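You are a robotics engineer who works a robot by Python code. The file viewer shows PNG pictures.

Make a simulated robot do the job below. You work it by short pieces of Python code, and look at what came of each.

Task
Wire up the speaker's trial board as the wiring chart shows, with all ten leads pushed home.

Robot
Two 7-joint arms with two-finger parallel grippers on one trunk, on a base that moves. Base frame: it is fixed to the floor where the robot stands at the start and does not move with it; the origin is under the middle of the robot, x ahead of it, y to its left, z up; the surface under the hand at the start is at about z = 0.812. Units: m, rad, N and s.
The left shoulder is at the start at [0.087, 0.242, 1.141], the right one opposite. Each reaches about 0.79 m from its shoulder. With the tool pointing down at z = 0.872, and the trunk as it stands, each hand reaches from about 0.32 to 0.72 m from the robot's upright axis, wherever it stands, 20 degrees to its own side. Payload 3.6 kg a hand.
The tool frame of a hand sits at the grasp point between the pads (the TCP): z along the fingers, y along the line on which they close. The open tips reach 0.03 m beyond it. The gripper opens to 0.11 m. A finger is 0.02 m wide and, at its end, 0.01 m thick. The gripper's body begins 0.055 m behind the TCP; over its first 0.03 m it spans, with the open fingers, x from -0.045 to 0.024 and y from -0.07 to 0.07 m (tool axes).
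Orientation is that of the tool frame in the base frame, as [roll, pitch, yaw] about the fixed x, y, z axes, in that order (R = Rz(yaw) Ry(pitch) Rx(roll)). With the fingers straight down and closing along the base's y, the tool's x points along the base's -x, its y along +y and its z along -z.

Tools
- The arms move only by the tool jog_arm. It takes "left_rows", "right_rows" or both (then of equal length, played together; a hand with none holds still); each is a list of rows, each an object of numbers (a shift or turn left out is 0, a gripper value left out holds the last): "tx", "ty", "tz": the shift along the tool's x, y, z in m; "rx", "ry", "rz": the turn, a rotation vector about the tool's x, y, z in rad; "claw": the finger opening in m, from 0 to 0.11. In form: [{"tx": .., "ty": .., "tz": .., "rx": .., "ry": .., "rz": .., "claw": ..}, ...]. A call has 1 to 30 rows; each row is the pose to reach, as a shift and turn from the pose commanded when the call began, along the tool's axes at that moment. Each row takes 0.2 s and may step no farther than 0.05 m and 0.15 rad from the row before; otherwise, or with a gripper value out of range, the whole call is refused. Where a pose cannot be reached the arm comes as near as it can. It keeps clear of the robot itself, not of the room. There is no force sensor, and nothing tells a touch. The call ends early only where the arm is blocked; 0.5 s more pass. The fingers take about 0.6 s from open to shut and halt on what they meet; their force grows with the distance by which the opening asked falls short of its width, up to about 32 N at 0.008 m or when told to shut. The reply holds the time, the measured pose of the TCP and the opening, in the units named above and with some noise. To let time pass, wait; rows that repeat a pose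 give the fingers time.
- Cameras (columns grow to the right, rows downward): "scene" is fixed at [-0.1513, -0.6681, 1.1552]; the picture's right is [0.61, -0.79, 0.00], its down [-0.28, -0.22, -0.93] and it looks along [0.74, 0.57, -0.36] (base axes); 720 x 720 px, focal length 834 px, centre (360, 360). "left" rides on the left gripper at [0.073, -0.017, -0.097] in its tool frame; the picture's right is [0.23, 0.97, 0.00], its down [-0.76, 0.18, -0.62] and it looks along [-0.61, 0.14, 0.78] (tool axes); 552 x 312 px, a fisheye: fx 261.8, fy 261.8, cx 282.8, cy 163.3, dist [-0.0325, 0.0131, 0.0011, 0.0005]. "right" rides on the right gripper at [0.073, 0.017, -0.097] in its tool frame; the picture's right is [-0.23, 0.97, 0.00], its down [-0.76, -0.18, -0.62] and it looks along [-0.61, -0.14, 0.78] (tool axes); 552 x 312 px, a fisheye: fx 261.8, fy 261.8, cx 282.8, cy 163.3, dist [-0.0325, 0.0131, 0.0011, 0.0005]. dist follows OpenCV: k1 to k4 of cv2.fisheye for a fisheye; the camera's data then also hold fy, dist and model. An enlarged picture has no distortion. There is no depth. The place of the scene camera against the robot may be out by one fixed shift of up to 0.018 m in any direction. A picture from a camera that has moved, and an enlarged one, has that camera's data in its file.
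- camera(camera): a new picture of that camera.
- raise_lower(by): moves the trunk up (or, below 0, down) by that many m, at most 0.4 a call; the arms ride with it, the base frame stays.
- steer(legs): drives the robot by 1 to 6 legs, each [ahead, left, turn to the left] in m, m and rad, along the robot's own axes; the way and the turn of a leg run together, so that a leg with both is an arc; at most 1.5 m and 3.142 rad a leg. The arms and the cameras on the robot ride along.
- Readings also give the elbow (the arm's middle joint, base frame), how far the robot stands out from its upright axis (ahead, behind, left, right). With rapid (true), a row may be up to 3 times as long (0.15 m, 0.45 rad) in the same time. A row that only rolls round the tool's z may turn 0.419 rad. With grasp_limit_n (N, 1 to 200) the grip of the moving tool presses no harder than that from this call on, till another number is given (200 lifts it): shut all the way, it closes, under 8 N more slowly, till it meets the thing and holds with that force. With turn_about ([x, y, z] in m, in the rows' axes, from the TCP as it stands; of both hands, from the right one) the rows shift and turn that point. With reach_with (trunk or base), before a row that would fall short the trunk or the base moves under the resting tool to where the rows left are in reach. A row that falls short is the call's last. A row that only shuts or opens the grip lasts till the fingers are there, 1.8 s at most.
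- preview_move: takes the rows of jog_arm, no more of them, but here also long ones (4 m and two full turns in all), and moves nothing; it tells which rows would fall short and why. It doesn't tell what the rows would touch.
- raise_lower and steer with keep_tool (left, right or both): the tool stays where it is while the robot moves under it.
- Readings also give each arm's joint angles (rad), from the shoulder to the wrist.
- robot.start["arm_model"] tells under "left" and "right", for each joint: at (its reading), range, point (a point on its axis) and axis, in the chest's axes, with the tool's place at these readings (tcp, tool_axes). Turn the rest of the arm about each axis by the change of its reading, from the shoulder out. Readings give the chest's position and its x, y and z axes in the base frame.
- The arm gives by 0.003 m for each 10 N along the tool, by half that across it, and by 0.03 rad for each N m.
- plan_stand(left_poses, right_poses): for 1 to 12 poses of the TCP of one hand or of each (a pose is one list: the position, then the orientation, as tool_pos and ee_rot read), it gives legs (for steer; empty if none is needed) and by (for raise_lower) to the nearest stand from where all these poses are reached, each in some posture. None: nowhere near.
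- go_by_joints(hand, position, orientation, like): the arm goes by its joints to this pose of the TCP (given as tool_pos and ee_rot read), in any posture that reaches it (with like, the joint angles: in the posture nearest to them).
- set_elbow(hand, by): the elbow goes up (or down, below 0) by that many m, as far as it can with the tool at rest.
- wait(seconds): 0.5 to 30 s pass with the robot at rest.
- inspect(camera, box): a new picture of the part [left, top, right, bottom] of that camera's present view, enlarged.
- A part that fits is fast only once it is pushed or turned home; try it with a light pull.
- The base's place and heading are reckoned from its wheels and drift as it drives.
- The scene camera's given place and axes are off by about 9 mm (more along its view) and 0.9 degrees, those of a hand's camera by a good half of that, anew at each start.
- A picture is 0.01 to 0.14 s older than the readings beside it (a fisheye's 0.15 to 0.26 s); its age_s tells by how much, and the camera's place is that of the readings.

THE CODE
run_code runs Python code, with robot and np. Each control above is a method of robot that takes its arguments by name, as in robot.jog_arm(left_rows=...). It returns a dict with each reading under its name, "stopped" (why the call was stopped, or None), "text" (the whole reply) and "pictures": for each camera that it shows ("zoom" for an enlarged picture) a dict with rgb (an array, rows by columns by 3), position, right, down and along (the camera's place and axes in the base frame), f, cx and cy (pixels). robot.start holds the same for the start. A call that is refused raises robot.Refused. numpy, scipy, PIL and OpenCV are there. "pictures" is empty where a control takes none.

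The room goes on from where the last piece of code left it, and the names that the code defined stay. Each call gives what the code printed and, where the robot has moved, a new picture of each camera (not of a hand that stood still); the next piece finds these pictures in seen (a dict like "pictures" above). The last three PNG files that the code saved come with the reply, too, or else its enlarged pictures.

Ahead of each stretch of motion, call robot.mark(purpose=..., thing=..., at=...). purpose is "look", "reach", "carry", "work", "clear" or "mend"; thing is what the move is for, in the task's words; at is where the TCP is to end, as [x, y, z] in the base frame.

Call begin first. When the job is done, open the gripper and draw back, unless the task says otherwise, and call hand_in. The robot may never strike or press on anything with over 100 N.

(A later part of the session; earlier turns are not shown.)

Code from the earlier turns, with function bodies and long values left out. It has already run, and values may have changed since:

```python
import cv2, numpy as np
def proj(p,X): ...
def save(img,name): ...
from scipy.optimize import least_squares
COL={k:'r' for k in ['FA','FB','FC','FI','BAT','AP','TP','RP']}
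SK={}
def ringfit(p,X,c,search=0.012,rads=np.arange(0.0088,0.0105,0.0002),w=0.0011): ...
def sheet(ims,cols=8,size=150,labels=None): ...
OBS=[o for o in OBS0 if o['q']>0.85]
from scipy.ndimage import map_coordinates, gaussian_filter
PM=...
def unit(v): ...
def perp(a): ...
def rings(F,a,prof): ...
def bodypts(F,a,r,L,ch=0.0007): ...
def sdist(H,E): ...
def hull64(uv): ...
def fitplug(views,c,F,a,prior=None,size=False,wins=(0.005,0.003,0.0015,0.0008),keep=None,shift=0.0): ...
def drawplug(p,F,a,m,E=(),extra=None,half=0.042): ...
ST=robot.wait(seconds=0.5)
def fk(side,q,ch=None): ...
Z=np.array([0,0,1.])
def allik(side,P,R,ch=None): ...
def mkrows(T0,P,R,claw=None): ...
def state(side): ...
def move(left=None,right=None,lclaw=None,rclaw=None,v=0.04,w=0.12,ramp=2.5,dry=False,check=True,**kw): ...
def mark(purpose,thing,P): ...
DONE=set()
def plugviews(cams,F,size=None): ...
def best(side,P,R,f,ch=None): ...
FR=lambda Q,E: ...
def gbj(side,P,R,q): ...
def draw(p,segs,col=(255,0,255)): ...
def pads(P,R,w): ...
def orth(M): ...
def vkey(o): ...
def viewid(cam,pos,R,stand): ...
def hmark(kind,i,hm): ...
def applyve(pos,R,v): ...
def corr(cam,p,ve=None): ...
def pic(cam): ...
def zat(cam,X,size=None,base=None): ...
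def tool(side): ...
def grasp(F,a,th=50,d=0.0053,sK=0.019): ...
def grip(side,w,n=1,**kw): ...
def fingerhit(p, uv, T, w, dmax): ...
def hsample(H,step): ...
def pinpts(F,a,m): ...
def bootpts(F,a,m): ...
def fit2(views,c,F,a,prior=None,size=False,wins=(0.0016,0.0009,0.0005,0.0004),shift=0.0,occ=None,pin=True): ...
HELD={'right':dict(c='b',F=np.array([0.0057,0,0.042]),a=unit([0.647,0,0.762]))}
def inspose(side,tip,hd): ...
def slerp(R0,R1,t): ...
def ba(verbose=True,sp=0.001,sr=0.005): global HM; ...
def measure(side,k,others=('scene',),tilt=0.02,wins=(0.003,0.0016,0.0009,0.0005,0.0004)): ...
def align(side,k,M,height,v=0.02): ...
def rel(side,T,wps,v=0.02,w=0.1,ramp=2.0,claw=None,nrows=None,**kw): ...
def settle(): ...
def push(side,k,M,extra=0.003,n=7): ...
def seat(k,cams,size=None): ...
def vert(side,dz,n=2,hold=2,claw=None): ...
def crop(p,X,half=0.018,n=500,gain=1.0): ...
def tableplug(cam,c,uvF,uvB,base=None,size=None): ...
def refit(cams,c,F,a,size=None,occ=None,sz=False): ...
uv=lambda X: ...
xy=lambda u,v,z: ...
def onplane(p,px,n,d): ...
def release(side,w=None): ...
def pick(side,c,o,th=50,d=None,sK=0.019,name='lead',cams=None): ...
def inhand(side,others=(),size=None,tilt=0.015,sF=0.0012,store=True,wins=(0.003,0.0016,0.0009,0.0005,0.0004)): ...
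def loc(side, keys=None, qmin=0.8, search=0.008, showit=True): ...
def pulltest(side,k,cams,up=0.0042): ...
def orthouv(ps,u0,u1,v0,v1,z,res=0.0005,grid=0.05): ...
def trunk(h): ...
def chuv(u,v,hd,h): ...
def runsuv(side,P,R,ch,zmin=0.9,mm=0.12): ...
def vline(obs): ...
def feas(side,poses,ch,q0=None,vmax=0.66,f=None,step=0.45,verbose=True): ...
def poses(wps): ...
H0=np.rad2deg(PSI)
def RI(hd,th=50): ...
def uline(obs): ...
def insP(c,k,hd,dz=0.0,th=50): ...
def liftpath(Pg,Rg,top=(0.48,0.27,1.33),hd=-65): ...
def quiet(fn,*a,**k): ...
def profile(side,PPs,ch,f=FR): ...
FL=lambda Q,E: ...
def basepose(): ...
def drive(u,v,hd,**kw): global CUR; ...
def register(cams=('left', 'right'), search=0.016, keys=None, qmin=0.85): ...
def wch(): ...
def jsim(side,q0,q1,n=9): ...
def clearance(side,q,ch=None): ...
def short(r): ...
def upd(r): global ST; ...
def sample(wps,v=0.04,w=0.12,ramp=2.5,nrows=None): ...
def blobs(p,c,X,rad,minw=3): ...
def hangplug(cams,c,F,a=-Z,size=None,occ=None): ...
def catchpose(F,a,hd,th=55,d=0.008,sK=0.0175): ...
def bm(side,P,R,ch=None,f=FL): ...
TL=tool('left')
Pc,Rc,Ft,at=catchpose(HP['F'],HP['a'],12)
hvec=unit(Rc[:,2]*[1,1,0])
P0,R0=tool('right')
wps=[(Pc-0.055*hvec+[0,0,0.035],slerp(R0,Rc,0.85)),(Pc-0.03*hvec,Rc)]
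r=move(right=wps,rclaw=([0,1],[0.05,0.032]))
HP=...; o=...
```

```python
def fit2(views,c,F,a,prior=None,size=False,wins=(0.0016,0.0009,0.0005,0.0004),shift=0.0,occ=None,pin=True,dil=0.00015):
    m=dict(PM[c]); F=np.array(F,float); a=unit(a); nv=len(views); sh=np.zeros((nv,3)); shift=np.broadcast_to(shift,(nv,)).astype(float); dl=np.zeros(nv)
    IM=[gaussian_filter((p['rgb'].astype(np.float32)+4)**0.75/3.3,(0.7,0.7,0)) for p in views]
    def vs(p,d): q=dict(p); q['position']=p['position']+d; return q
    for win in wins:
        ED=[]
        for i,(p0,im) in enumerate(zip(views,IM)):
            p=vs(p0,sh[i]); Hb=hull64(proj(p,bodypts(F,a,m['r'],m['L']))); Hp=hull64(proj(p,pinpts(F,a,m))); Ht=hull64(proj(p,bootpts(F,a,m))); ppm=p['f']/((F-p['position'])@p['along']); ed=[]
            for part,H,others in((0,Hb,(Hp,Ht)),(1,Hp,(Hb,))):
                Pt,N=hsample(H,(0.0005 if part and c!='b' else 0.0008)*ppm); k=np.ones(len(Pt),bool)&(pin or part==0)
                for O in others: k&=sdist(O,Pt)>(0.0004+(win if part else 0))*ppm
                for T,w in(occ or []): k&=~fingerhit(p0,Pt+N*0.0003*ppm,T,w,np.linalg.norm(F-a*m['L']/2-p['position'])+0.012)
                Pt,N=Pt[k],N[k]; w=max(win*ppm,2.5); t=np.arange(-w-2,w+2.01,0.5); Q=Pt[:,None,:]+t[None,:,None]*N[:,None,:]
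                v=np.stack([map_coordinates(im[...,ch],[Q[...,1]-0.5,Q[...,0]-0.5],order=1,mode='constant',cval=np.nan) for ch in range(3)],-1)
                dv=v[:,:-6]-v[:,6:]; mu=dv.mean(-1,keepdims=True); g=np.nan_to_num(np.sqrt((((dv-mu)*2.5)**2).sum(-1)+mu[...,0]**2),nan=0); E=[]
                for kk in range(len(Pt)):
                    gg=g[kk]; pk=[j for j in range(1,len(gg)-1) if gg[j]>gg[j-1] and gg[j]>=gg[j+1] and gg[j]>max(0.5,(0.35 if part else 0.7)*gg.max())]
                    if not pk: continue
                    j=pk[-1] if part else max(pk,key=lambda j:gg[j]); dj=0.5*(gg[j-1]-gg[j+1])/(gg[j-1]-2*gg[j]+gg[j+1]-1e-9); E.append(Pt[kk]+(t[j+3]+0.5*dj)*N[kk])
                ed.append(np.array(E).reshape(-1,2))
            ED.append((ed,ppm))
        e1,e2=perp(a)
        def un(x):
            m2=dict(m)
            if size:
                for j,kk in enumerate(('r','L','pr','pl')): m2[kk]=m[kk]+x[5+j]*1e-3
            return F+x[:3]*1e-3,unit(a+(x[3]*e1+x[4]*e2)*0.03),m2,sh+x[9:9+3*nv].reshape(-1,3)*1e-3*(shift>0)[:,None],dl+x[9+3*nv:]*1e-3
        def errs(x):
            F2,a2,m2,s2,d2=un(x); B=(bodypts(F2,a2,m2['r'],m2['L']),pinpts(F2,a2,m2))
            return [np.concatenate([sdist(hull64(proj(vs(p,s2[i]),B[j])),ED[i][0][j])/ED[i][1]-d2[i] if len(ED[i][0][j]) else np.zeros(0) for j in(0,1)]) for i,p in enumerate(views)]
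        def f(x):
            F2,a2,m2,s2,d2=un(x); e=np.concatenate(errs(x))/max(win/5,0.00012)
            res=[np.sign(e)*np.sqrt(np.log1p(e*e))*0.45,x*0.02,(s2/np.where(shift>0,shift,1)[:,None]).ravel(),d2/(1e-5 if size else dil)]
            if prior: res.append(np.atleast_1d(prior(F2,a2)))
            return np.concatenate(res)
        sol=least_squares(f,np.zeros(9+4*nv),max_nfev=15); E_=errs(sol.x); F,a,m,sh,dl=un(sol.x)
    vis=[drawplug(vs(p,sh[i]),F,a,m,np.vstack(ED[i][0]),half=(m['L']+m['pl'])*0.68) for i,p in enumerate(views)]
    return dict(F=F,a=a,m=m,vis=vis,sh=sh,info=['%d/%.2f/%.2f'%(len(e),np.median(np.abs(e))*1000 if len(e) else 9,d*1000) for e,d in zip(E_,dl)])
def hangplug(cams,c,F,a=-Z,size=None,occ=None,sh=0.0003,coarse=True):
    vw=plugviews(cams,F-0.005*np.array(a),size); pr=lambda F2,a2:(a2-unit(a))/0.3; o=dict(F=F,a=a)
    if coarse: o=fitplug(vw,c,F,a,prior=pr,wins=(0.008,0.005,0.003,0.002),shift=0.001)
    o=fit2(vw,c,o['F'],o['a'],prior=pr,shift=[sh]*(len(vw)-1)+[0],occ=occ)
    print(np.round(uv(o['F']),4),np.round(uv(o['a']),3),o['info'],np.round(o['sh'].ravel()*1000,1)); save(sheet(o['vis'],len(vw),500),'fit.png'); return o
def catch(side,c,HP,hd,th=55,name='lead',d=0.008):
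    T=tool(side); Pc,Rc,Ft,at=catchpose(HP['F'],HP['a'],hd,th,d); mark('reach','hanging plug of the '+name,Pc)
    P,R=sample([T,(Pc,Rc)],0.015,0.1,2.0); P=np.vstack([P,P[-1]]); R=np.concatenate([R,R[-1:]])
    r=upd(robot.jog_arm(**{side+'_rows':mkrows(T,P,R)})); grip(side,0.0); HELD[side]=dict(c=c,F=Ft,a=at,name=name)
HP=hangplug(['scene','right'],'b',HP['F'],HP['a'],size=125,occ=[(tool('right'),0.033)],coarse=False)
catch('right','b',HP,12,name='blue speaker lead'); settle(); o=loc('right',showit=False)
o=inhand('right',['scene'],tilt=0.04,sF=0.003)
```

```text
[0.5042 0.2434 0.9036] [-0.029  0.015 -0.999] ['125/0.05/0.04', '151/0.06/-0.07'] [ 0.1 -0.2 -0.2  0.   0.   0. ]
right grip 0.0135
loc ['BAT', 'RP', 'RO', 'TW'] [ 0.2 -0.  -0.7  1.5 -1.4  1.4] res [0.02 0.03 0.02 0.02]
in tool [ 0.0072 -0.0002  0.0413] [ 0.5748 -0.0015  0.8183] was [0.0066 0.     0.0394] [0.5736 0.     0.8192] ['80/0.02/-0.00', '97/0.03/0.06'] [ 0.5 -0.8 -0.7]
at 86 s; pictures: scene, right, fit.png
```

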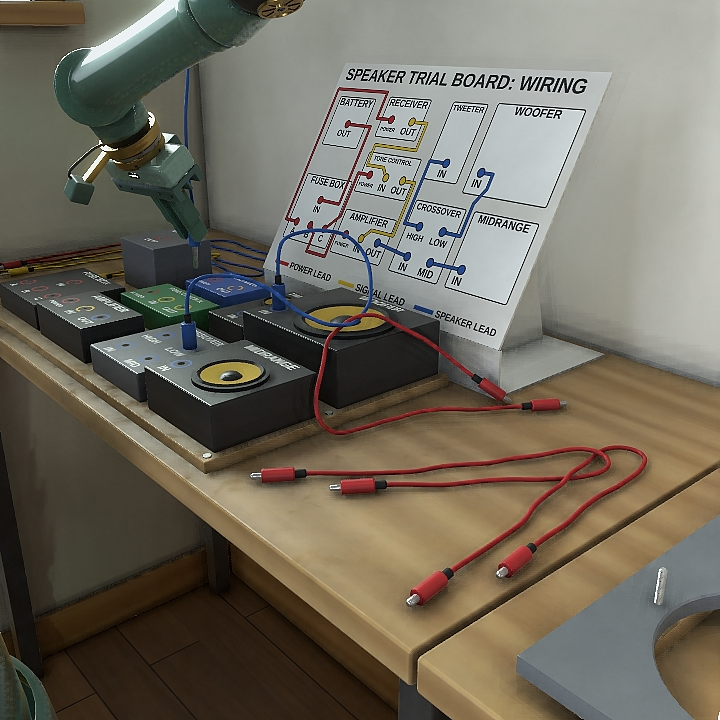

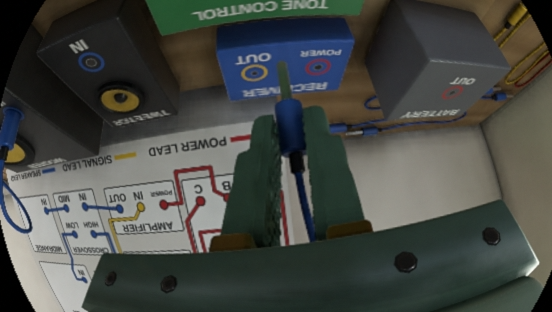

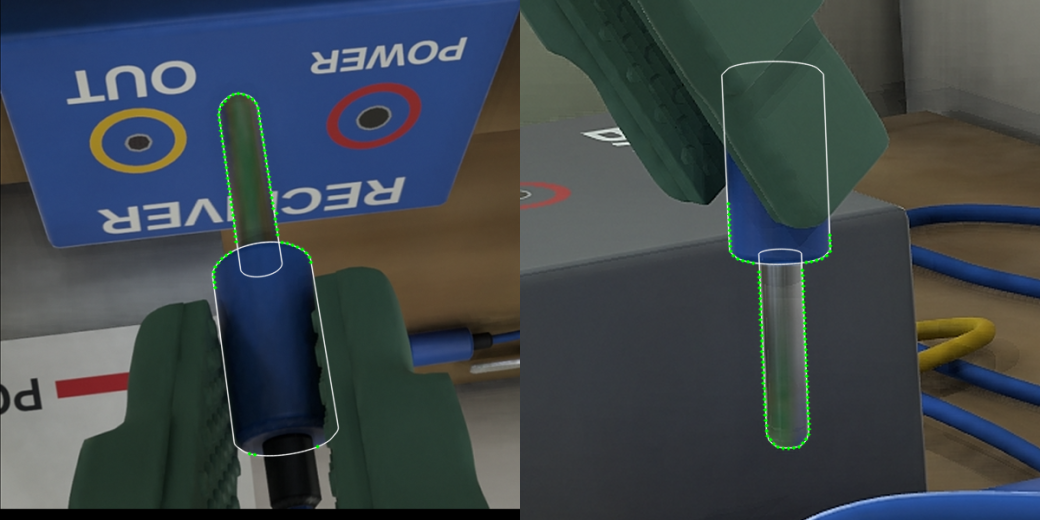

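```python
TL=tool('left'); TR=tool('right'); q0=np.array(ST['left_joint angles']); print(q0)
Pw,Rw=xy(0.46,0.35,1.06),RI(-60)
wl=[(Pw,Rw),(xy(0.42,0.19,0.96),RI(-50)),insP('b','XH',-45)]
move(left=wl[:1],dry=True); move(left=wl,dry=True)
Q,E,m=allik('left',Pw,Rw,wch()); k=FL(Q,E)&(m>0.3)
for q1 in Q[k][::5]:
    qs=[q0+(q1-q0)*t for t in np.linspace(0,1,11)]; tr=[fk('left',q,wch()) for q in qs]
    print(np.round(q1,2),'clear %.3f'%min(clearance('left',q) for q in qs),'maxdist %.3f'%max(np.linalg.norm(x[0]-TR[0]) for x in tr),'dev',np.round(uv(tr[5][0]),2),np.round(uv(tr[5][1][:,2]),2))
print(np.linalg.norm(TL[0]-TR[0]))
```

```text
[-0.791  2.416  1.251  1.55   2.88  -1.381 -0.274]
rows 10 PREVIEW: every row is in reach
rows 17 PREVIEW: left hand would fall short: row 11, 12, 13, 14, 15, 16, 17 (row 11: the arm would meet the other arm; short by 0.029 m and 0.017 rad; another posture of the arm reaches the last pose; with reach_with the robot looks for a place from which the rows are in reach)
[ 0.66  0.22 -0.06  1.81  2.   -2.53  0.24] clear -0.048 maxdist 0.530 dev [0.28 0.65 1.16] [ 0.48 -0.31 -0.82]
[ 0.69  0.42 -0.24  1.81  1.94 -2.18  0.1 ] clear -0.041 maxdist 0.520 dev [0.3  0.65 1.17] [ 0.5  -0.29 -0.82]
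[ 0.77  0.6  -0.45  1.81  1.94 -1.88  0.  ] clear -0.029 maxdist 0.513 dev [0.32 0.64 1.18] [ 0.52 -0.27 -0.81]
[ 0.91  0.77 -0.71  1.81  1.96 -1.6  -0.09] clear -0.025 maxdist 0.510 dev [0.34 0.64 1.19] [ 0.55 -0.26 -0.79]
[ 1.13  0.9  -1.05  1.81  2.01 -1.33 -0.19] clear -0.019 maxdist 0.512 dev [0.35 0.63 1.2 ] [ 0.59 -0.26 -0.76]
[ 1.45  0.96 -1.47  1.81  2.1  -1.07 -0.31] clear -0.012 maxdist 0.519 dev [0.35 0.64 1.2 ] [ 0.64 -0.27 -0.71]
[ 1.79  0.94 -1.92  1.81  2.25 -0.84 -0.48] clear -0.024 maxdist 0.522 dev [0.36 0.63 1.2 ] [ 0.7  -0.32 -0.63]
0.39606019882121146
at 86 s; pictures: scene
```

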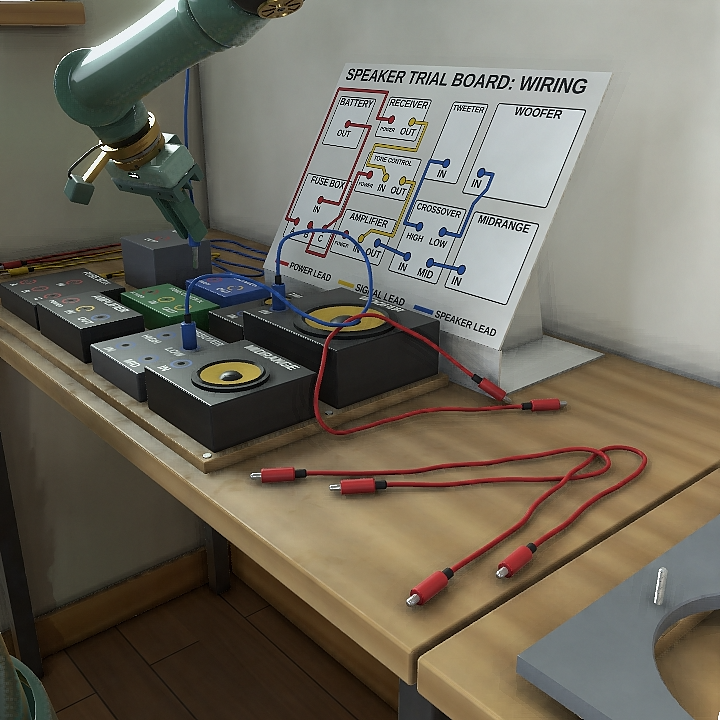

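```python
for hd in(-15,-30,-45,-60):
    print(hd); feas('left',poses([TL,(xy(0.45,0.35,1.08),RI(hd)),(xy(0.41,0.19,0.96),RI(hd)),insP('b','XH',hd)]),wch(),q0=q0)
for tu,tv,tz in[(0.36,0.38,1.1),(0.32,0.36,1.08),(0.3,0.36,1.12)]:
    Q,E,m=allik('left',xy(tu,tv,tz),RI(-50),wch()); k=(Q[:,5]<0); print(tu,tv,tz,np.abs(Q[k,1]-np.pi/2).min())
```

```text
-15
  broken at 14 [0.4248 0.2491 1.0043]
-30
  broken at 13 [0.4253 0.2511 1.0058]
-45
  broken at 14 [0.4201 0.2306 0.9904]
-60
  broken at 14 [0.4206 0.2324 0.9918]
0.36 0.38 1.1 0.23154386117268055
0.32 0.36 1.08 0.15203505808664142
0.3 0.36 1.12 0.08000113404176146
at 86 s; pictures: none, as the robot has not moved
```

```python
Pa,Ra=xy(0.39,0.20,0.98),RI(-45); TWb=SK['TW']+[0,0,0.04]
for tu,tv,tz,hd in[(0.31,0.33,1.08,-50),(0.30,0.33,1.10,-45),(0.30,0.32,1.06,-45),(0.29,0.30,1.08,-45)]:
    Pw,Rw=xy(tu,tv,tz),RI(hd); a=quiet(feas,'left',poses([TL,(Pw,Rw)]),wch(),q0=q0)
    Q,E,m=allik('left',Pw,Rw,wch()); k=(Q[:,5]<0)&(Q[:,4]>-0.5); kf=k&(Q[:,1]>np.pi/2); kg=k&(Q[:,1]<np.pi/2)
    print(tu,tv,tz,'path',a and round(a[0],2),'dist %.3f'%np.linalg.norm(Pw-TWb),'flipped',np.round(Q[kf][Q[kf,1].argmin()],2) if kf.any() else None,'good',np.round(Q[kg][Q[kg,1].argmax()],2) if kg.any() else None)
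    Q2,E2,m2=allik('left',Pa,Ra,wch()); k2=FL(Q2,E2)&(m2>0.25)
    for qa in Q[kf][::4]:
        b=[]
        for q1 in Q2[k2][::3]:
            qs=[qa+(q1-qa)*t for t in np.linspace(0,1,9)]; tr=[fk('left',q,wch()) for q in qs]
            b.append((max(np.linalg.norm(x[0]-TWb) for x in tr),min(clearance('left',q) for q in qs),min(x[0][2] for x in tr),q1))
        x=min(b,key=lambda x:x[0]); print('    from',np.round(qa,2),np.round(x[:3],3),np.round(x[3],2))
```

```text
0.31 0.33 1.08 path 0.03 dist 0.342 flipped [-1.05  1.81  0.94  2.48  1.67 -0.78  0.2 ] good [ 1.45  1.37 -1.5   2.48  1.71 -0.96  0.22]
    from [-1.05  1.81  0.94  2.48  1.67 -0.78  0.2 ] [0.384 0.011 0.98 ] [ 1.8   0.56 -2.25  2.21  0.68 -0.67  1.38]
    from [-0.64  1.96  0.47  2.48  1.63 -0.54  0.16] [0.38  0.007 0.98 ] [ 1.8   0.56 -2.25  2.21  0.68 -0.67  1.38]
    from [-0.5   2.14  0.25  2.48  1.58 -0.3   0.14] [0.385 0.012 0.947] [ 0.28  0.19 -0.49  2.21  1.21 -1.95  0.35]
    from [-0.44  2.33  0.12  2.48  1.44 -0.07  0.22] [0.386 0.011 0.939] [ 0.16 -0.1  -0.29  2.21  1.16 -2.19  0.19]
0.3 0.33 1.1 path None dist 0.359 flipped None good None
0.3 0.32 1.06 path None dist 0.330 flipped None good None
0.29 0.3 1.08 path None dist 0.335 flipped None good None
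at 86 s; pictures: none, as the robot has not moved
```

```python
for st in[(0.02,-0.04,15),(0.02,-0.04,5)]:
  ch=chuv(*st,0.12); print(st,'TW',[bm('right',*insP('b','TW',hd,th=55),ch) for hd in(-15,0,15)],'XH',[bm('left',*insP('b','XH',hd,0.04),ch) for hd in(-30,-45,-60)])
  Q2,E2,m2=allik('left',Pa,Ra,ch); k2=FL(Q2,E2)&(m2>0.2)
  for tu,tv,tz,hd in[(0.38,0.33,1.08,-55),(0.33,0.30,1.08,-50),(0.33,0.24,1.08,-50)]:
    Pw,Rw=xy(tu,tv,tz),RI(hd); Q,E,m=allik('left',Pw,Rw,ch); k=(Q[:,5]<0)&(Q[:,4]>-0.5); kf=k&(Q[:,1]>np.pi/2)&(E[:,2]>1.15)
    print(' ',tu,tv,tz,'dist %.3f'%np.linalg.norm(Pw-TWb))
    for qa in Q[kf][::5]:
        b=[]
        for q1 in Q2[k2][::3]:
            qs=[qa+(q1-qa)*t for t in np.linspace(0,1,9)]; tr=[fk('left',q,ch) for q in qs]
            b.append((max(np.linalg.norm(x[0]-TWb) for x in tr),min(clearance('left',q,ch) for q in qs),min(x[0][2] for x in tr),q1))
        x=min(b,key=lambda x:x[0]); print('    from',np.round(qa,2),np.round(x[:3],3),np.round(x[3],2))
```

```text
(0.02, -0.04, 15) TW [np.float64(0.31), np.float64(0.43), np.float64(0.54)] XH [np.float64(0.31), np.float64(0.38), np.float64(0.49)]
  0.38 0.33 1.08 dist 0.310
    from [-1.03  1.88  0.92  1.99  2.34 -0.88 -0.58] [0.375 0.109 0.973] [ 0.99  1.   -1.28  2.16  1.32 -0.97  0.35]
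    from [-0.69  2.05  0.44  1.99  2.6  -0.68 -0.88] [0.363 0.109 0.958] [ 0.39  0.64 -0.48  2.16  1.43 -1.58  0.22]
  0.33 0.3 1.08 dist 0.313
    from [-1.05  1.72  0.97  2.26  2.03 -0.87 -0.23] [0.333 0.109 0.98 ] [ 1.87  0.86 -2.34  2.16  0.92 -0.41  0.8 ]
    from [-0.48  1.91  0.28  2.26  2.16 -0.6  -0.44] [0.333 0.11  0.972] [ 0.39  0.64 -0.48  2.16  1.43 -1.58  0.22]
    from [-0.39  2.13  0.07  2.26  2.53 -0.37 -0.87] [0.328 0.113 0.971] [ 0.23  0.13 -0.08  2.16  1.47 -2.18  0.14]
  0.33 0.24 1.08 dist 0.281
    from [-1.13  1.85  1.03  2.38  1.76 -0.78  0.11] [0.324 0.108 0.98 ] [ 1.87  0.86 -2.34  2.16  0.92 -0.41  0.8 ]
    from [-0.67  2.02  0.49  2.38  1.77 -0.48  0.01] [0.332 0.109 0.979] [ 0.6   0.86 -0.8   2.16  1.39 -1.28  0.28]
    from [-0.52  2.24  0.24  2.38  1.93 -0.2  -0.22] [0.327 0.11  0.972] [ 0.27  0.4  -0.26  2.16  1.46 -1.88  0.18]
(0.02, -0.04, 5) TW [np.float64(0.09), np.float64(0.22), np.float64(0.34)] XH [np.float64(0.18), np.float64(0.25), np.float64(0.35)]
  0.38 0.33 1.08 dist 0.310
    from [ 2.44  1.65 -2.44  2.12  2.2  -1.11 -0.4 ] [0.31  0.106 0.98 ] [ 0.1   0.02  0.21  2.3   1.55 -2.38  0.16]
    from [ 0.24  1.73 -0.38  2.12  2.33 -0.86 -0.61] [0.31  0.106 0.98 ] [ 0.1   0.02  0.21  2.3   1.55 -2.38  0.16]
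    from [-0.03  1.94 -0.27  2.12  2.58 -0.64 -0.92] [0.31  0.177 0.98 ] [-0.95  2.25  0.32  2.3   0.11 -0.36  1.66]
  0.33 0.3 1.08 dist 0.313
    from [ 2.66  1.98 -2.52  2.38  2.02 -1.4  -0.03] [0.313 0.106 0.98 ] [ 1.77  1.21 -2.25  2.3   0.92 -0.56  0.74]
    from [ 2.11  1.81 -2.11  2.38  2.01 -1.09 -0.16] [0.313 0.11  0.98 ] [ 0.1   0.02  0.21  2.3   1.55 -2.38  0.16]
    from [ 1.04  1.79 -1.17  2.38  2.05 -0.8  -0.32] [0.313 0.109 0.98 ] [ 0.1   0.02  0.21  2.3   1.55 -2.38  0.16]
    from [ 0.38  1.94 -0.66  2.38  2.2  -0.53 -0.56] [0.313 0.175 0.98 ] [-0.95  2.25  0.32  2.3   0.11 -0.36  1.66]
    from [ 0.09  2.14 -0.52  2.38  2.68 -0.31 -1.11] [0.313 0.199 0.98 ] [-0.95  2.25  0.32  2.3   0.11 -0.36  1.66]
  0.33 0.24 1.08 dist 0.281
at 86 s; pictures: none, as the robot has not moved
```

```python
mark('carry','blue speaker lead',SK['TW']+[0,0,0.07])
r=drive(0.02,-0.04,15); settle(); o=register(['right'],qmin=0.8)
Ph,Rh=inspose('right',SK['TW']+[0,0,0.007],H0-8); P0,R0=tool('right'); PL,RL=tool('left')
wl=[(xy(0.42,0.29,1.17),RI(-58)),(xy(0.38,0.33,1.08),RI(-55))]
wr=[(P0+0.6*(Ph-P0)*[1,1,0],slerp(R0,Rh,0.6)),(Ph,Rh)]
r=move(left=wl,right=wr,v=0.035)
if r: settle(); o=loc('right'); OBS.extend(o); M=measure('right','TW',others=('scene',))
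```

```text
leg [-0.0263 -0.0958] 0.000293044012029231 now [ 0.0211 -0.0432  0.    ] 15.035033073815013
stand [ 0.0012 -0.0008  0.0071] rings 6 cost 0.2 {'right': array([ 0. ,  0. ,  0.2, -0.1,  0.1, -0. ])}
left P [0.4393 0.2459 1.0785] z [ 0.2509 -0.5894 -0.7679] grip 0.0134 q [-0.887, 1.902, 0.759, 2.005, 2.382, -0.843, -0.614] elb [0.1482, 0.4983, 1.3078]
   err mm [-0.038   0.3717 -1.5488] rot mrad [1.4704 3.8121 0.5819]
right P [0.4877 0.0167 0.9239] z [ 0.5381 -0.1935 -0.8204] grip 0.0135 q [1.522, -0.094, -2.011, 1.47, 1.456, -1.744, 2.71] elb [0.3849, -0.2098, 1.2033]
   err mm [0.3417 0.1657 0.8801] rot mrad [-0.3002  3.9588  2.1753]
loc ['RP', 'RO', 'TW'] [-0.1  0.4 -0.9  0.5 -0.1 -0.6] res [0.02 0.03 0.02]
right ring q 0.91 off [-0.11  0.01  0.  ]
scene ring q 0.51 off [0.18 0.38 0.  ]
tip - socket mm [0.32 0.6  6.51] axis [-0.0002  0.0016 -1.    ] in tool [ 0.0072 -0.0002  0.0414] [0.5723 0.0025 0.82  ] ['77/0.05/0.02'] []
at 91 s; pictures: scene, right, left, rings.png, meas.png
```

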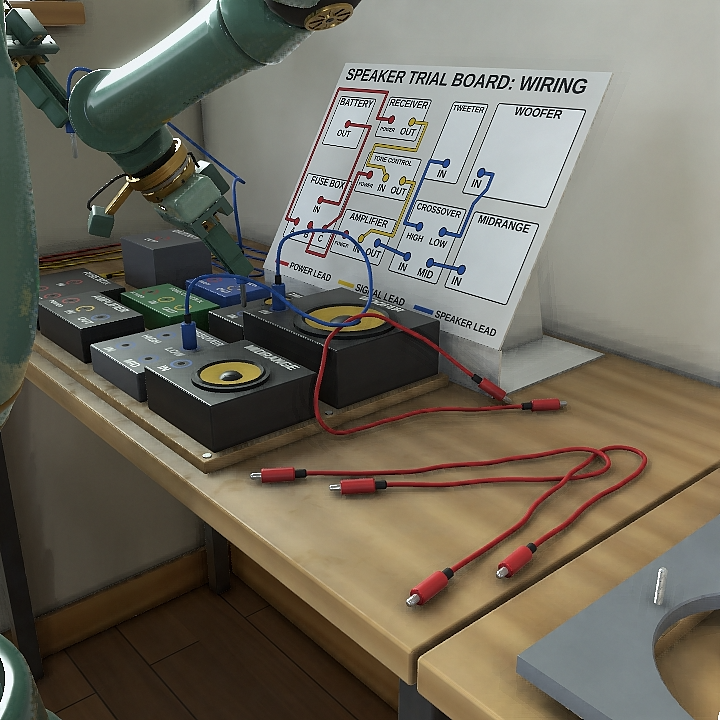

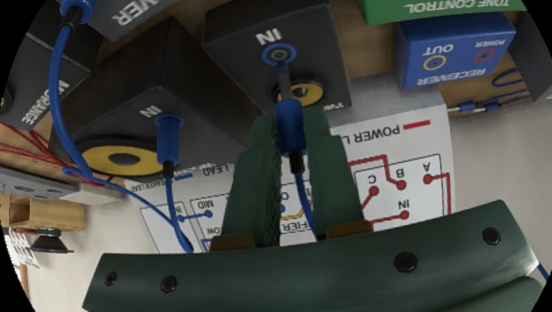

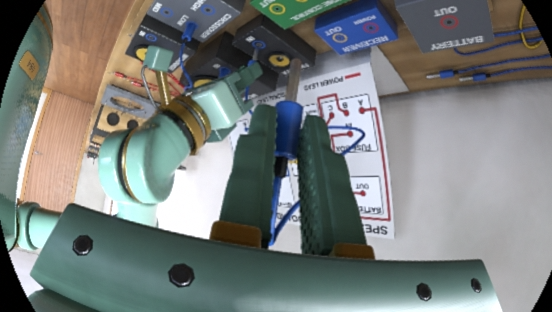

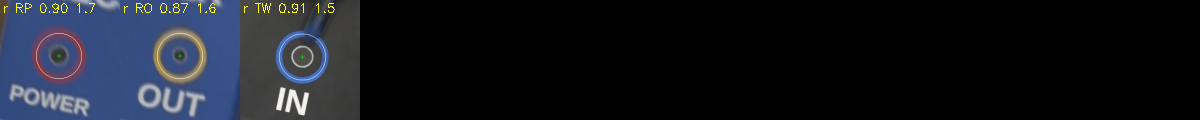

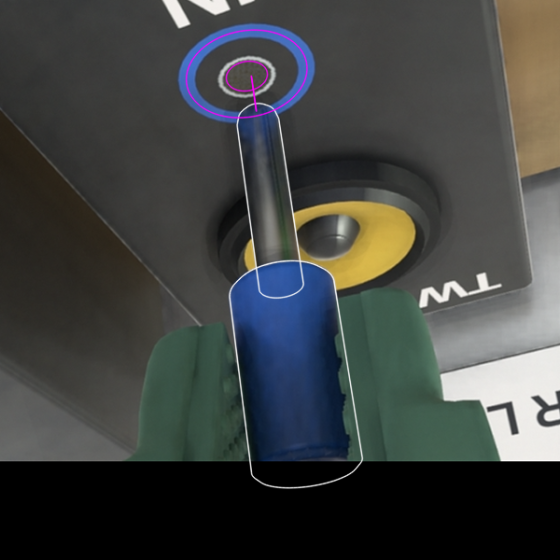

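```python
def measure(side,k,others=('scene',),tilt=0.02,wins=(0.002,0.0012,0.0007,0.0004),sF=0.002,qmin=0.7):
    h=HELD[side]; m=PM[h['c']]; T=tool(side); F=T[0]+T[1]@h['F']; a=T[1]@h['a']; mid=(F+SK[k])/2+[0,0,0.004]; vw=[]; shf=[]
    for cam in (side,)+tuple(others):
        base=pic(cam); span=np.linalg.norm(proj(base,F+[0,0,0.018])-proj(base,SK[k]-[0,0,0.006]))
        z=zat(cam,mid,int(max(120 if cam=='scene' else 92,span*1.3+20)),base)
        if z is None: print(cam,'not in view'); continue
        Xc,q,r0,vis=ringfit(z,SK[k],COL[k],search=0.005,rads=[0.0092,0.0094]); print(cam,'ring q %.2f off'%q,np.round((Xc-SK[k])*1000,2))
        if q>qmin:
            d=unit(SK[k]-z['position']); s=SK[k]-Xc; z=dict(z); z['position']=z['position']+s-(s@d)*d
            if cam==side: T=(T[0]+s-(s@d)*d,T[1]); F=T[0]+T[1]@h['F']
        elif cam not in(side,'scene'): continue
        vw.append(z); shf.append(0 if cam==side else 0.0001 if q>qmin else 0.0002)
    def prior(F2,a2):
        Ft=T[1].T@(F2-T[0]); at=T[1].T@a2
        return np.r_[(Ft-h['F'])/[sF,0.0005,sF],(at-h['a'])/[tilt,0.01,tilt]]
    o=fit2(vw,h['c'],F,a,prior=prior,occ=[(T,2*m['r']-0.0005)],wins=wins,shift=shf)
    tip=o['F']+m['pl']*o['a']; o['tip']=tip; o['T']=T; o['Ft']=T[1].T@(o['F']-T[0]); o['at']=T[1].T@o['a']
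    print('tip - socket mm',np.round((tip-SK[k])*1000,2),'axis',o['a'],'in tool',o['Ft'],o['at'],'was',h['F'],o['info'],np.round(o['sh'][1:].ravel()*1000,2))
    ring=rings(SK[k],Z,[(0,0.0093)]); line=np.array([tip,tip+o['a']*(tip[2]-SK[k][2])])
    save(sheet([drawplug(p,o['F'],o['a'],m,extra=[ring,line,rings(SK[k],Z,[(0,m['pr'])])],half=0.04 if h['c']=='b' else 0.034) for p in vw],len(vw),520),'meas.png')
    return o
o=loc('left',showit=False); OBS.extend(o); M=measure('right','TW',others=('scene','left'))
```

```text
loc ['BAT', 'TO', 'RP', 'RO', 'XH', 'XM', 'MI', 'TW'] [ 0.6  1.   1.  -1.7  0.7  3.2] res [0.09 0.01 0.08 0.07 0.03 0.02 0.04 0.13]
right ring q 0.91 off [-0.11  0.01  0.  ]
scene ring q 0.51 off [0.18 0.37 0.  ]
left ring q 0.88 off [-0.09 -0.16  0.  ]
tip - socket mm [-0.88  1.15  7.31] axis [-0.0017  0.0012 -1.    ] in tool [ 0.0078 -0.      0.04  ] [0.5734 0.0017 0.8193] was [ 0.0072 -0.0002  0.0413] ['75/0.07/-0.02', '91/0.05/-0.03', '75/0.07/-0.07'] [-0.04 -0.   -0.07  0.02  0.    0.01]
at 91 s; pictures: meas.png
```

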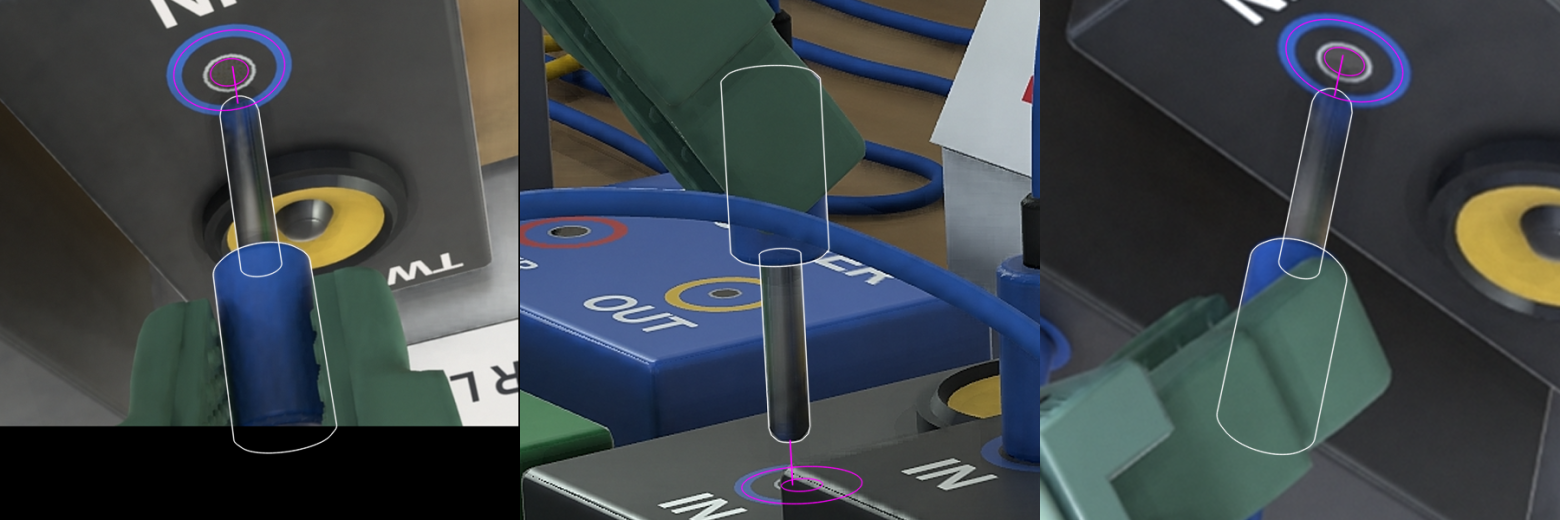

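```python
def gapview(k,cams):
    X=SK[k]+[0,0,0.005]; v=[z for z in(zat(c,SK[k]+[0,0,0.012]) for c in cams) if z is not None]; return [crop(p,X,0.016,gain=1.3) for p in v]
def pulltest(side,k,cams,up=0.0045):
    v1=gapview(k,cams); mark('work','light pull on the '+HELD[side].get('name','lead'),tool(side)[0]+[0,0,0.001]); vert(side,up); v2=gapview(k,cams)
    save(sheet(v1+v2,len(v1),420),'seat.png')
r=push('right','TW',M,extra=0.0033); save(sheet(gapview('TW',['right','scene','left']),3,500),'seat.png')
```

```text
asked [  0.7647  -1.0658 -40.6452] reading moved [ -1.   -1.3 -35.5] grip 0.0135
at 94 s; pictures: scene, right, seat.png
```

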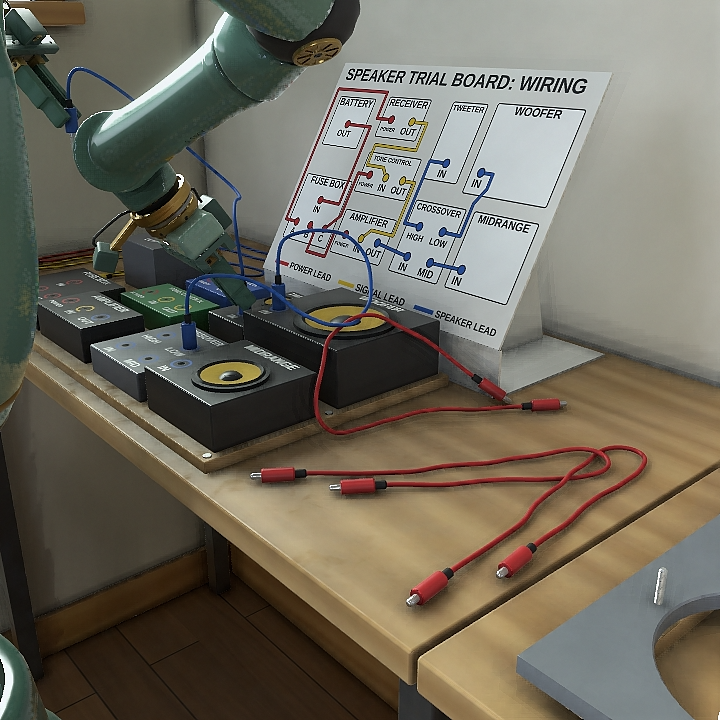

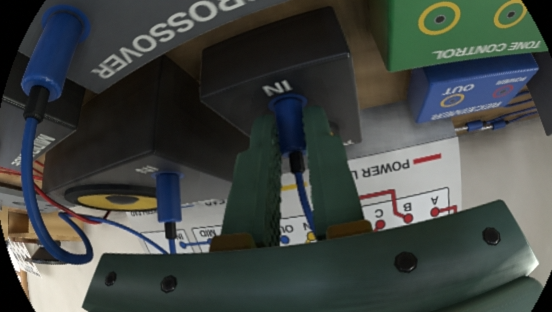

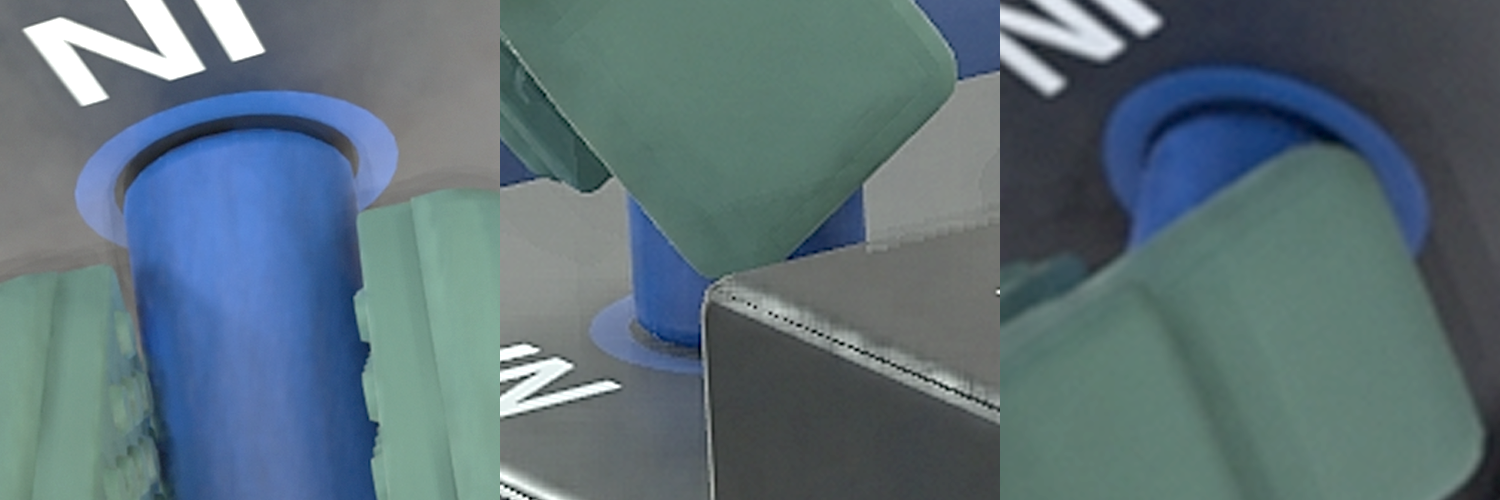

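```python
v1=gapview('TW',['right','scene']); mark('work','blue speaker lead pushed home',tool('right')[0]); vert('right',-0.0025,n=1); v2=gapview('TW',['right','scene']); save(sheet(v1+v2,2,500),'seat.png')
```

```text
reading moved [ 0.4 -1.1 -1.1]
at 94 s; pictures: scene, seat.png
```

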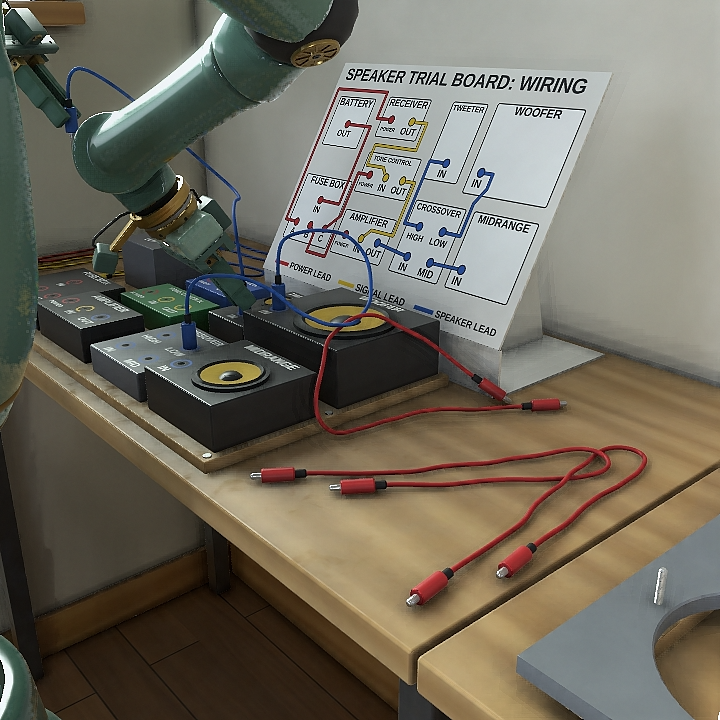

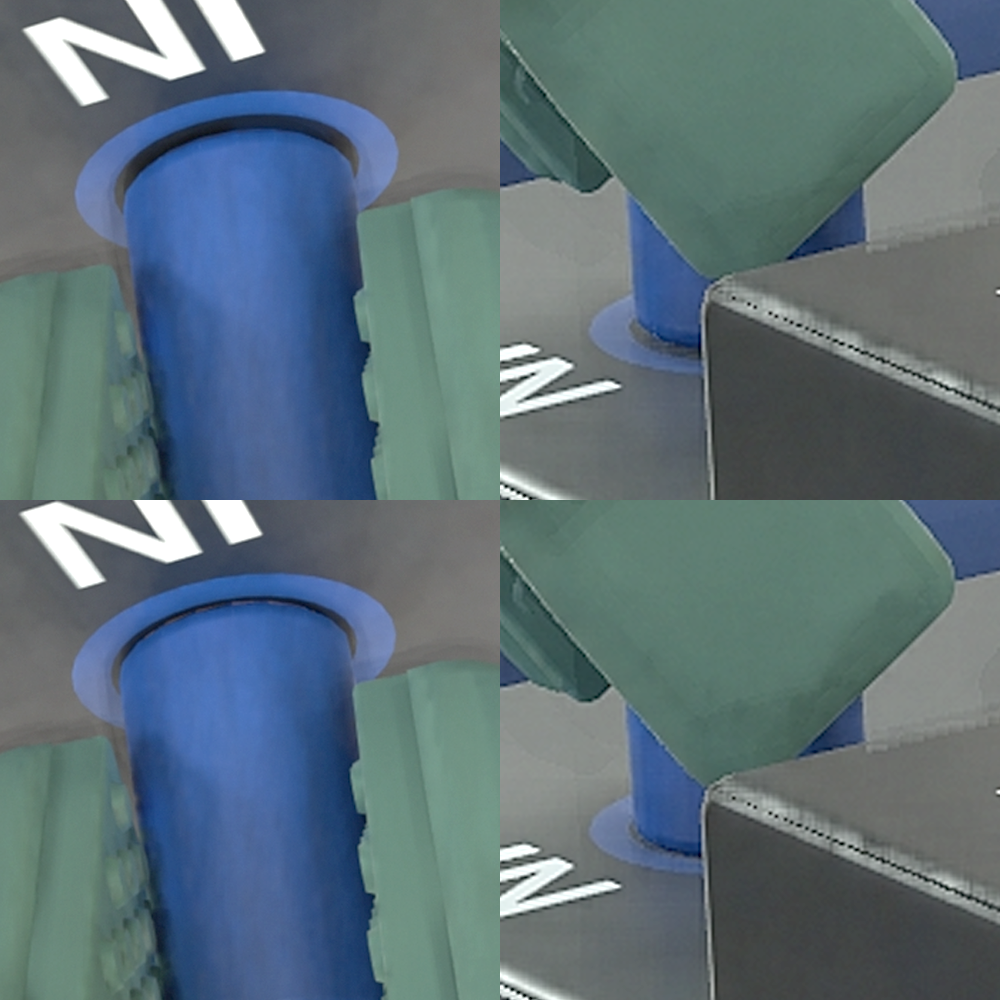

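```python
pulltest('right','TW',['right','scene'],up=0.0072)
def seatgap(k,cams,occ=None):
    c=COL[k]; m=PM[c]; vw=[]
    for cam in cams:
        z=zat(cam,SK[k]+[0,0,0.015])
        if z is not None: vw.append(z)
    out=[];ims=[]
    for z in vw:
        Xc,q,r0,vis=ringfit(z,SK[k],c,search=0.002,rads=[0.0093])
        o=fit2([z],c,SK[k],-Z,prior=lambda F,a:np.r_[(F-SK[k])[:2]/0.0002,a[:2]/0.003],pin=False,occ=occ,wins=(0.001,0.0006,0.0004))
        print(k,z['cam'],'F - socket',np.round((o['F']-SK[k])*1000,2),o['info']); ims+=o['vis']
    return ims
ims=seatgap('WO',['scene'])+seatgap('XL',['scene']); save(sheet(ims,2,500),'gap.png')
```

```text
reading moved [ 0.5 -0.2  0.2]
WO scene F - socket [ 0.11 -0.11 -0.07] ['75/0.06/-0.11']
XL scene F - socket [ 0.07 -0.05  0.24] ['87/0.03/-0.08']
at 95 s; pictures: scene, seat.png, gap.png
```

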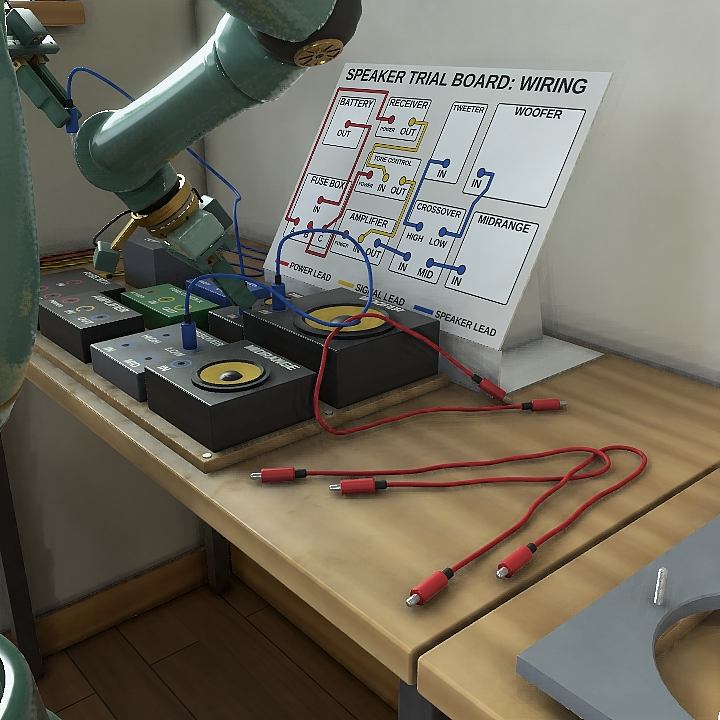

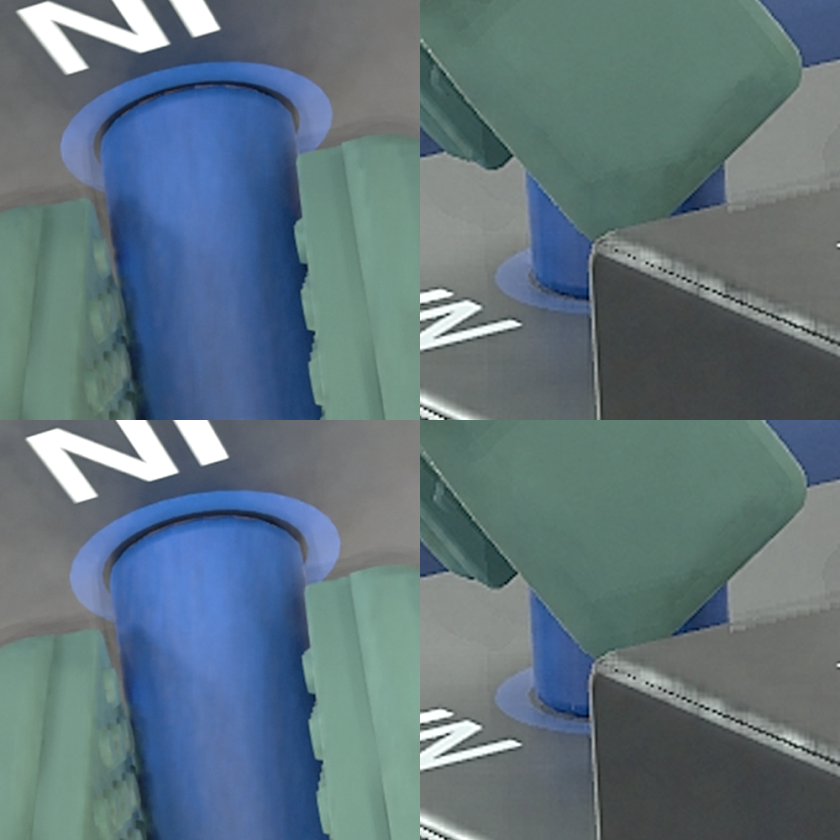

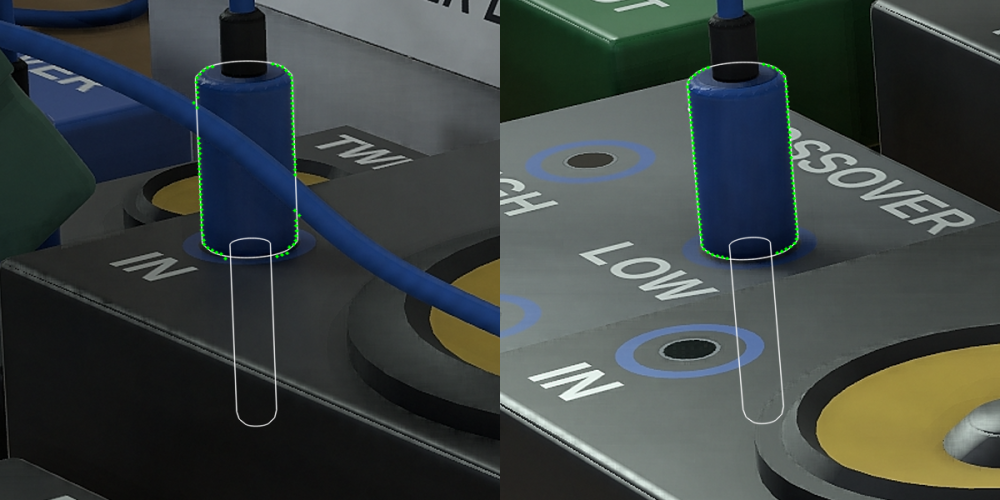

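```python
DONE.add('TW'); P0,R0=tool('right')
for hd in(-10,5,20):
    Pc,Rc,Ft,at=catchpose(SK['XL']+[0,0,0.0003],-Z,hd,55)
    wps=[(P0-0.04*R0[:,2],R0),(xy(0.36,0.115,0.935),slerp(R0,Rc,0.6)),(Pc-0.04*Rc[:,2]-0.012*unit(Rc[:,2]*[1,1,0]),Rc),(Pc,Rc)]
    print(hd); move(right=wps,dry=True)
```

```text
-10
rows 8 PREVIEW: every row is in reach
5
rows 9 PREVIEW: every row is in reach
20
rows 9 PREVIEW: every row is in reach
at 95 s; pictures: scene
```

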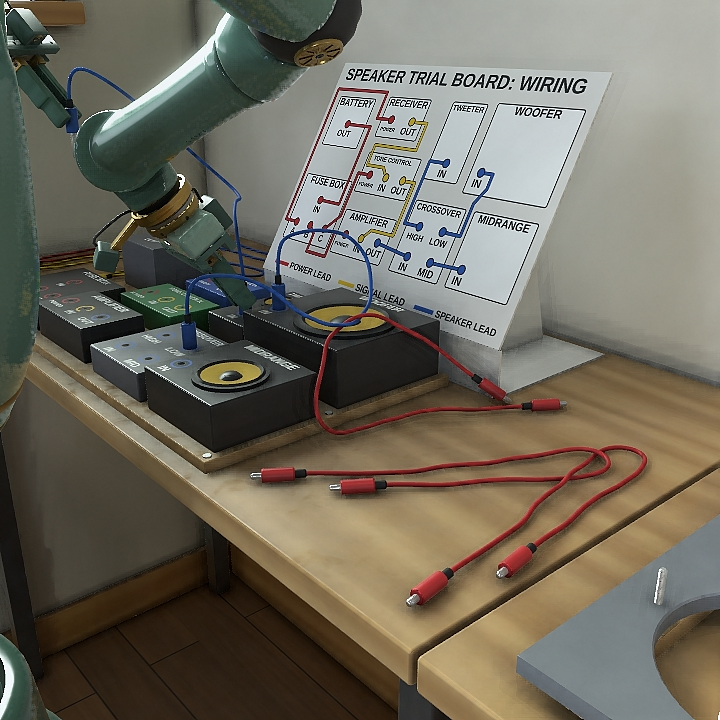

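```python
Pc,Rc,Ft,at=catchpose(SK['XL']+[0,0,0.0003],-Z,5,55)
wps=[(P0-0.04*R0[:,2],R0),(xy(0.345,0.115,0.935),slerp(R0,Rc,0.6)),(Pc-0.04*Rc[:,2]-0.012*unit(Rc[:,2]*[1,1,0]),Rc),(Pc-0.015*Rc[:,2],Rc)]
mark('clear','blue speaker lead',wps[0][0]); release('right'); mark('reach','blue plug in CROSSOVER LOW',Pc)
r=move(right=wps,rclaw=([0,0.3,0.6],[0.024,0.024,0.028]),v=0.03); settle(); o=loc('right',showit=False)
T=tool('right'); print('offset',T[1].T@(Pc-T[0]))
z=zat('right',SK['XL']+[0,0,0.015],130); save(sheet([draw(z,[rings(SK['XL'],Z,[(0,0.0075)])]+pads(*T,0.029))]+seatgap('TW',['scene']),2,500),'fit.png')
```

```text
right grip 0.0233
right P [ 0.3668 -0.0157  0.8936] z [ 0.5765 -0.0715 -0.8139] grip 0.0286 q [1.007, 0.143, -1.74, 1.93, 1.155, -2.314, 2.789] elb [0.3288, -0.2817, 1.0641]
   err mm [-1.284  -0.9257  0.6642] rot mrad [-2.4725 -8.7927 -3.2163]
loc ['AI', 'AO', 'TP', 'TI', 'TO', 'XH', 'XI', 'XM', 'MI'] [ 0.1  0.  -0.6  0.4  1.  -0.8] res [0.05 0.02 0.02 0.04 0.02 0.01 0.04 0.03 0.02]
offset [0.0001 0.0015 0.0161]
TW scene F - socket [ 0.04 -0.03 -0.03] ['78/0.11/-0.02']
at 99 s; pictures: scene, right, fit.png
```

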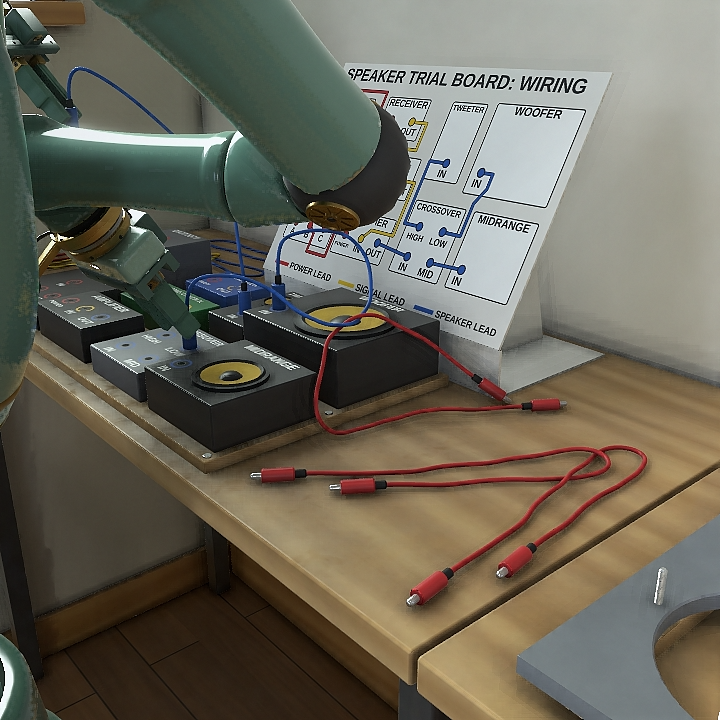

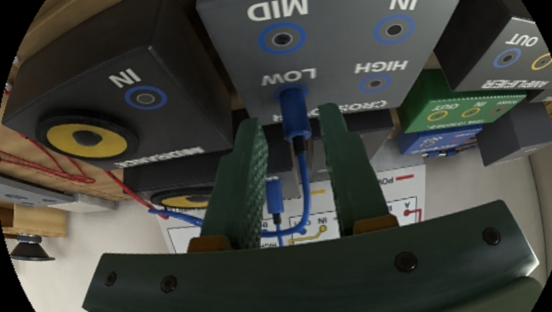

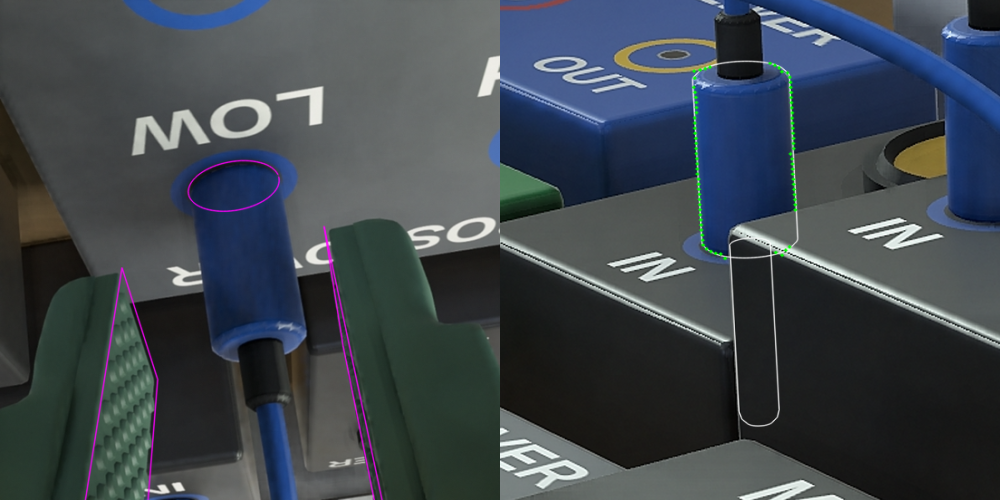

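```python
catch('right','b',dict(F=SK['XL']+[0,0,0.0003],a=-Z),5,name='blue plug in CROSSOVER LOW')
v1=gapview('XL',['right','scene']); mark('work','blue plug in CROSSOVER LOW pushed home',tool('right')[0]); vert('right',-0.006,n=2); v2=gapview('XL',['right','scene']); save(sheet(v1+v2,2,500),'seat.png')
```

```text
right grip 0.0138
reading moved [-1.1 -0.3 -0.4]
at 102 s; pictures: scene, right, seat.png
```

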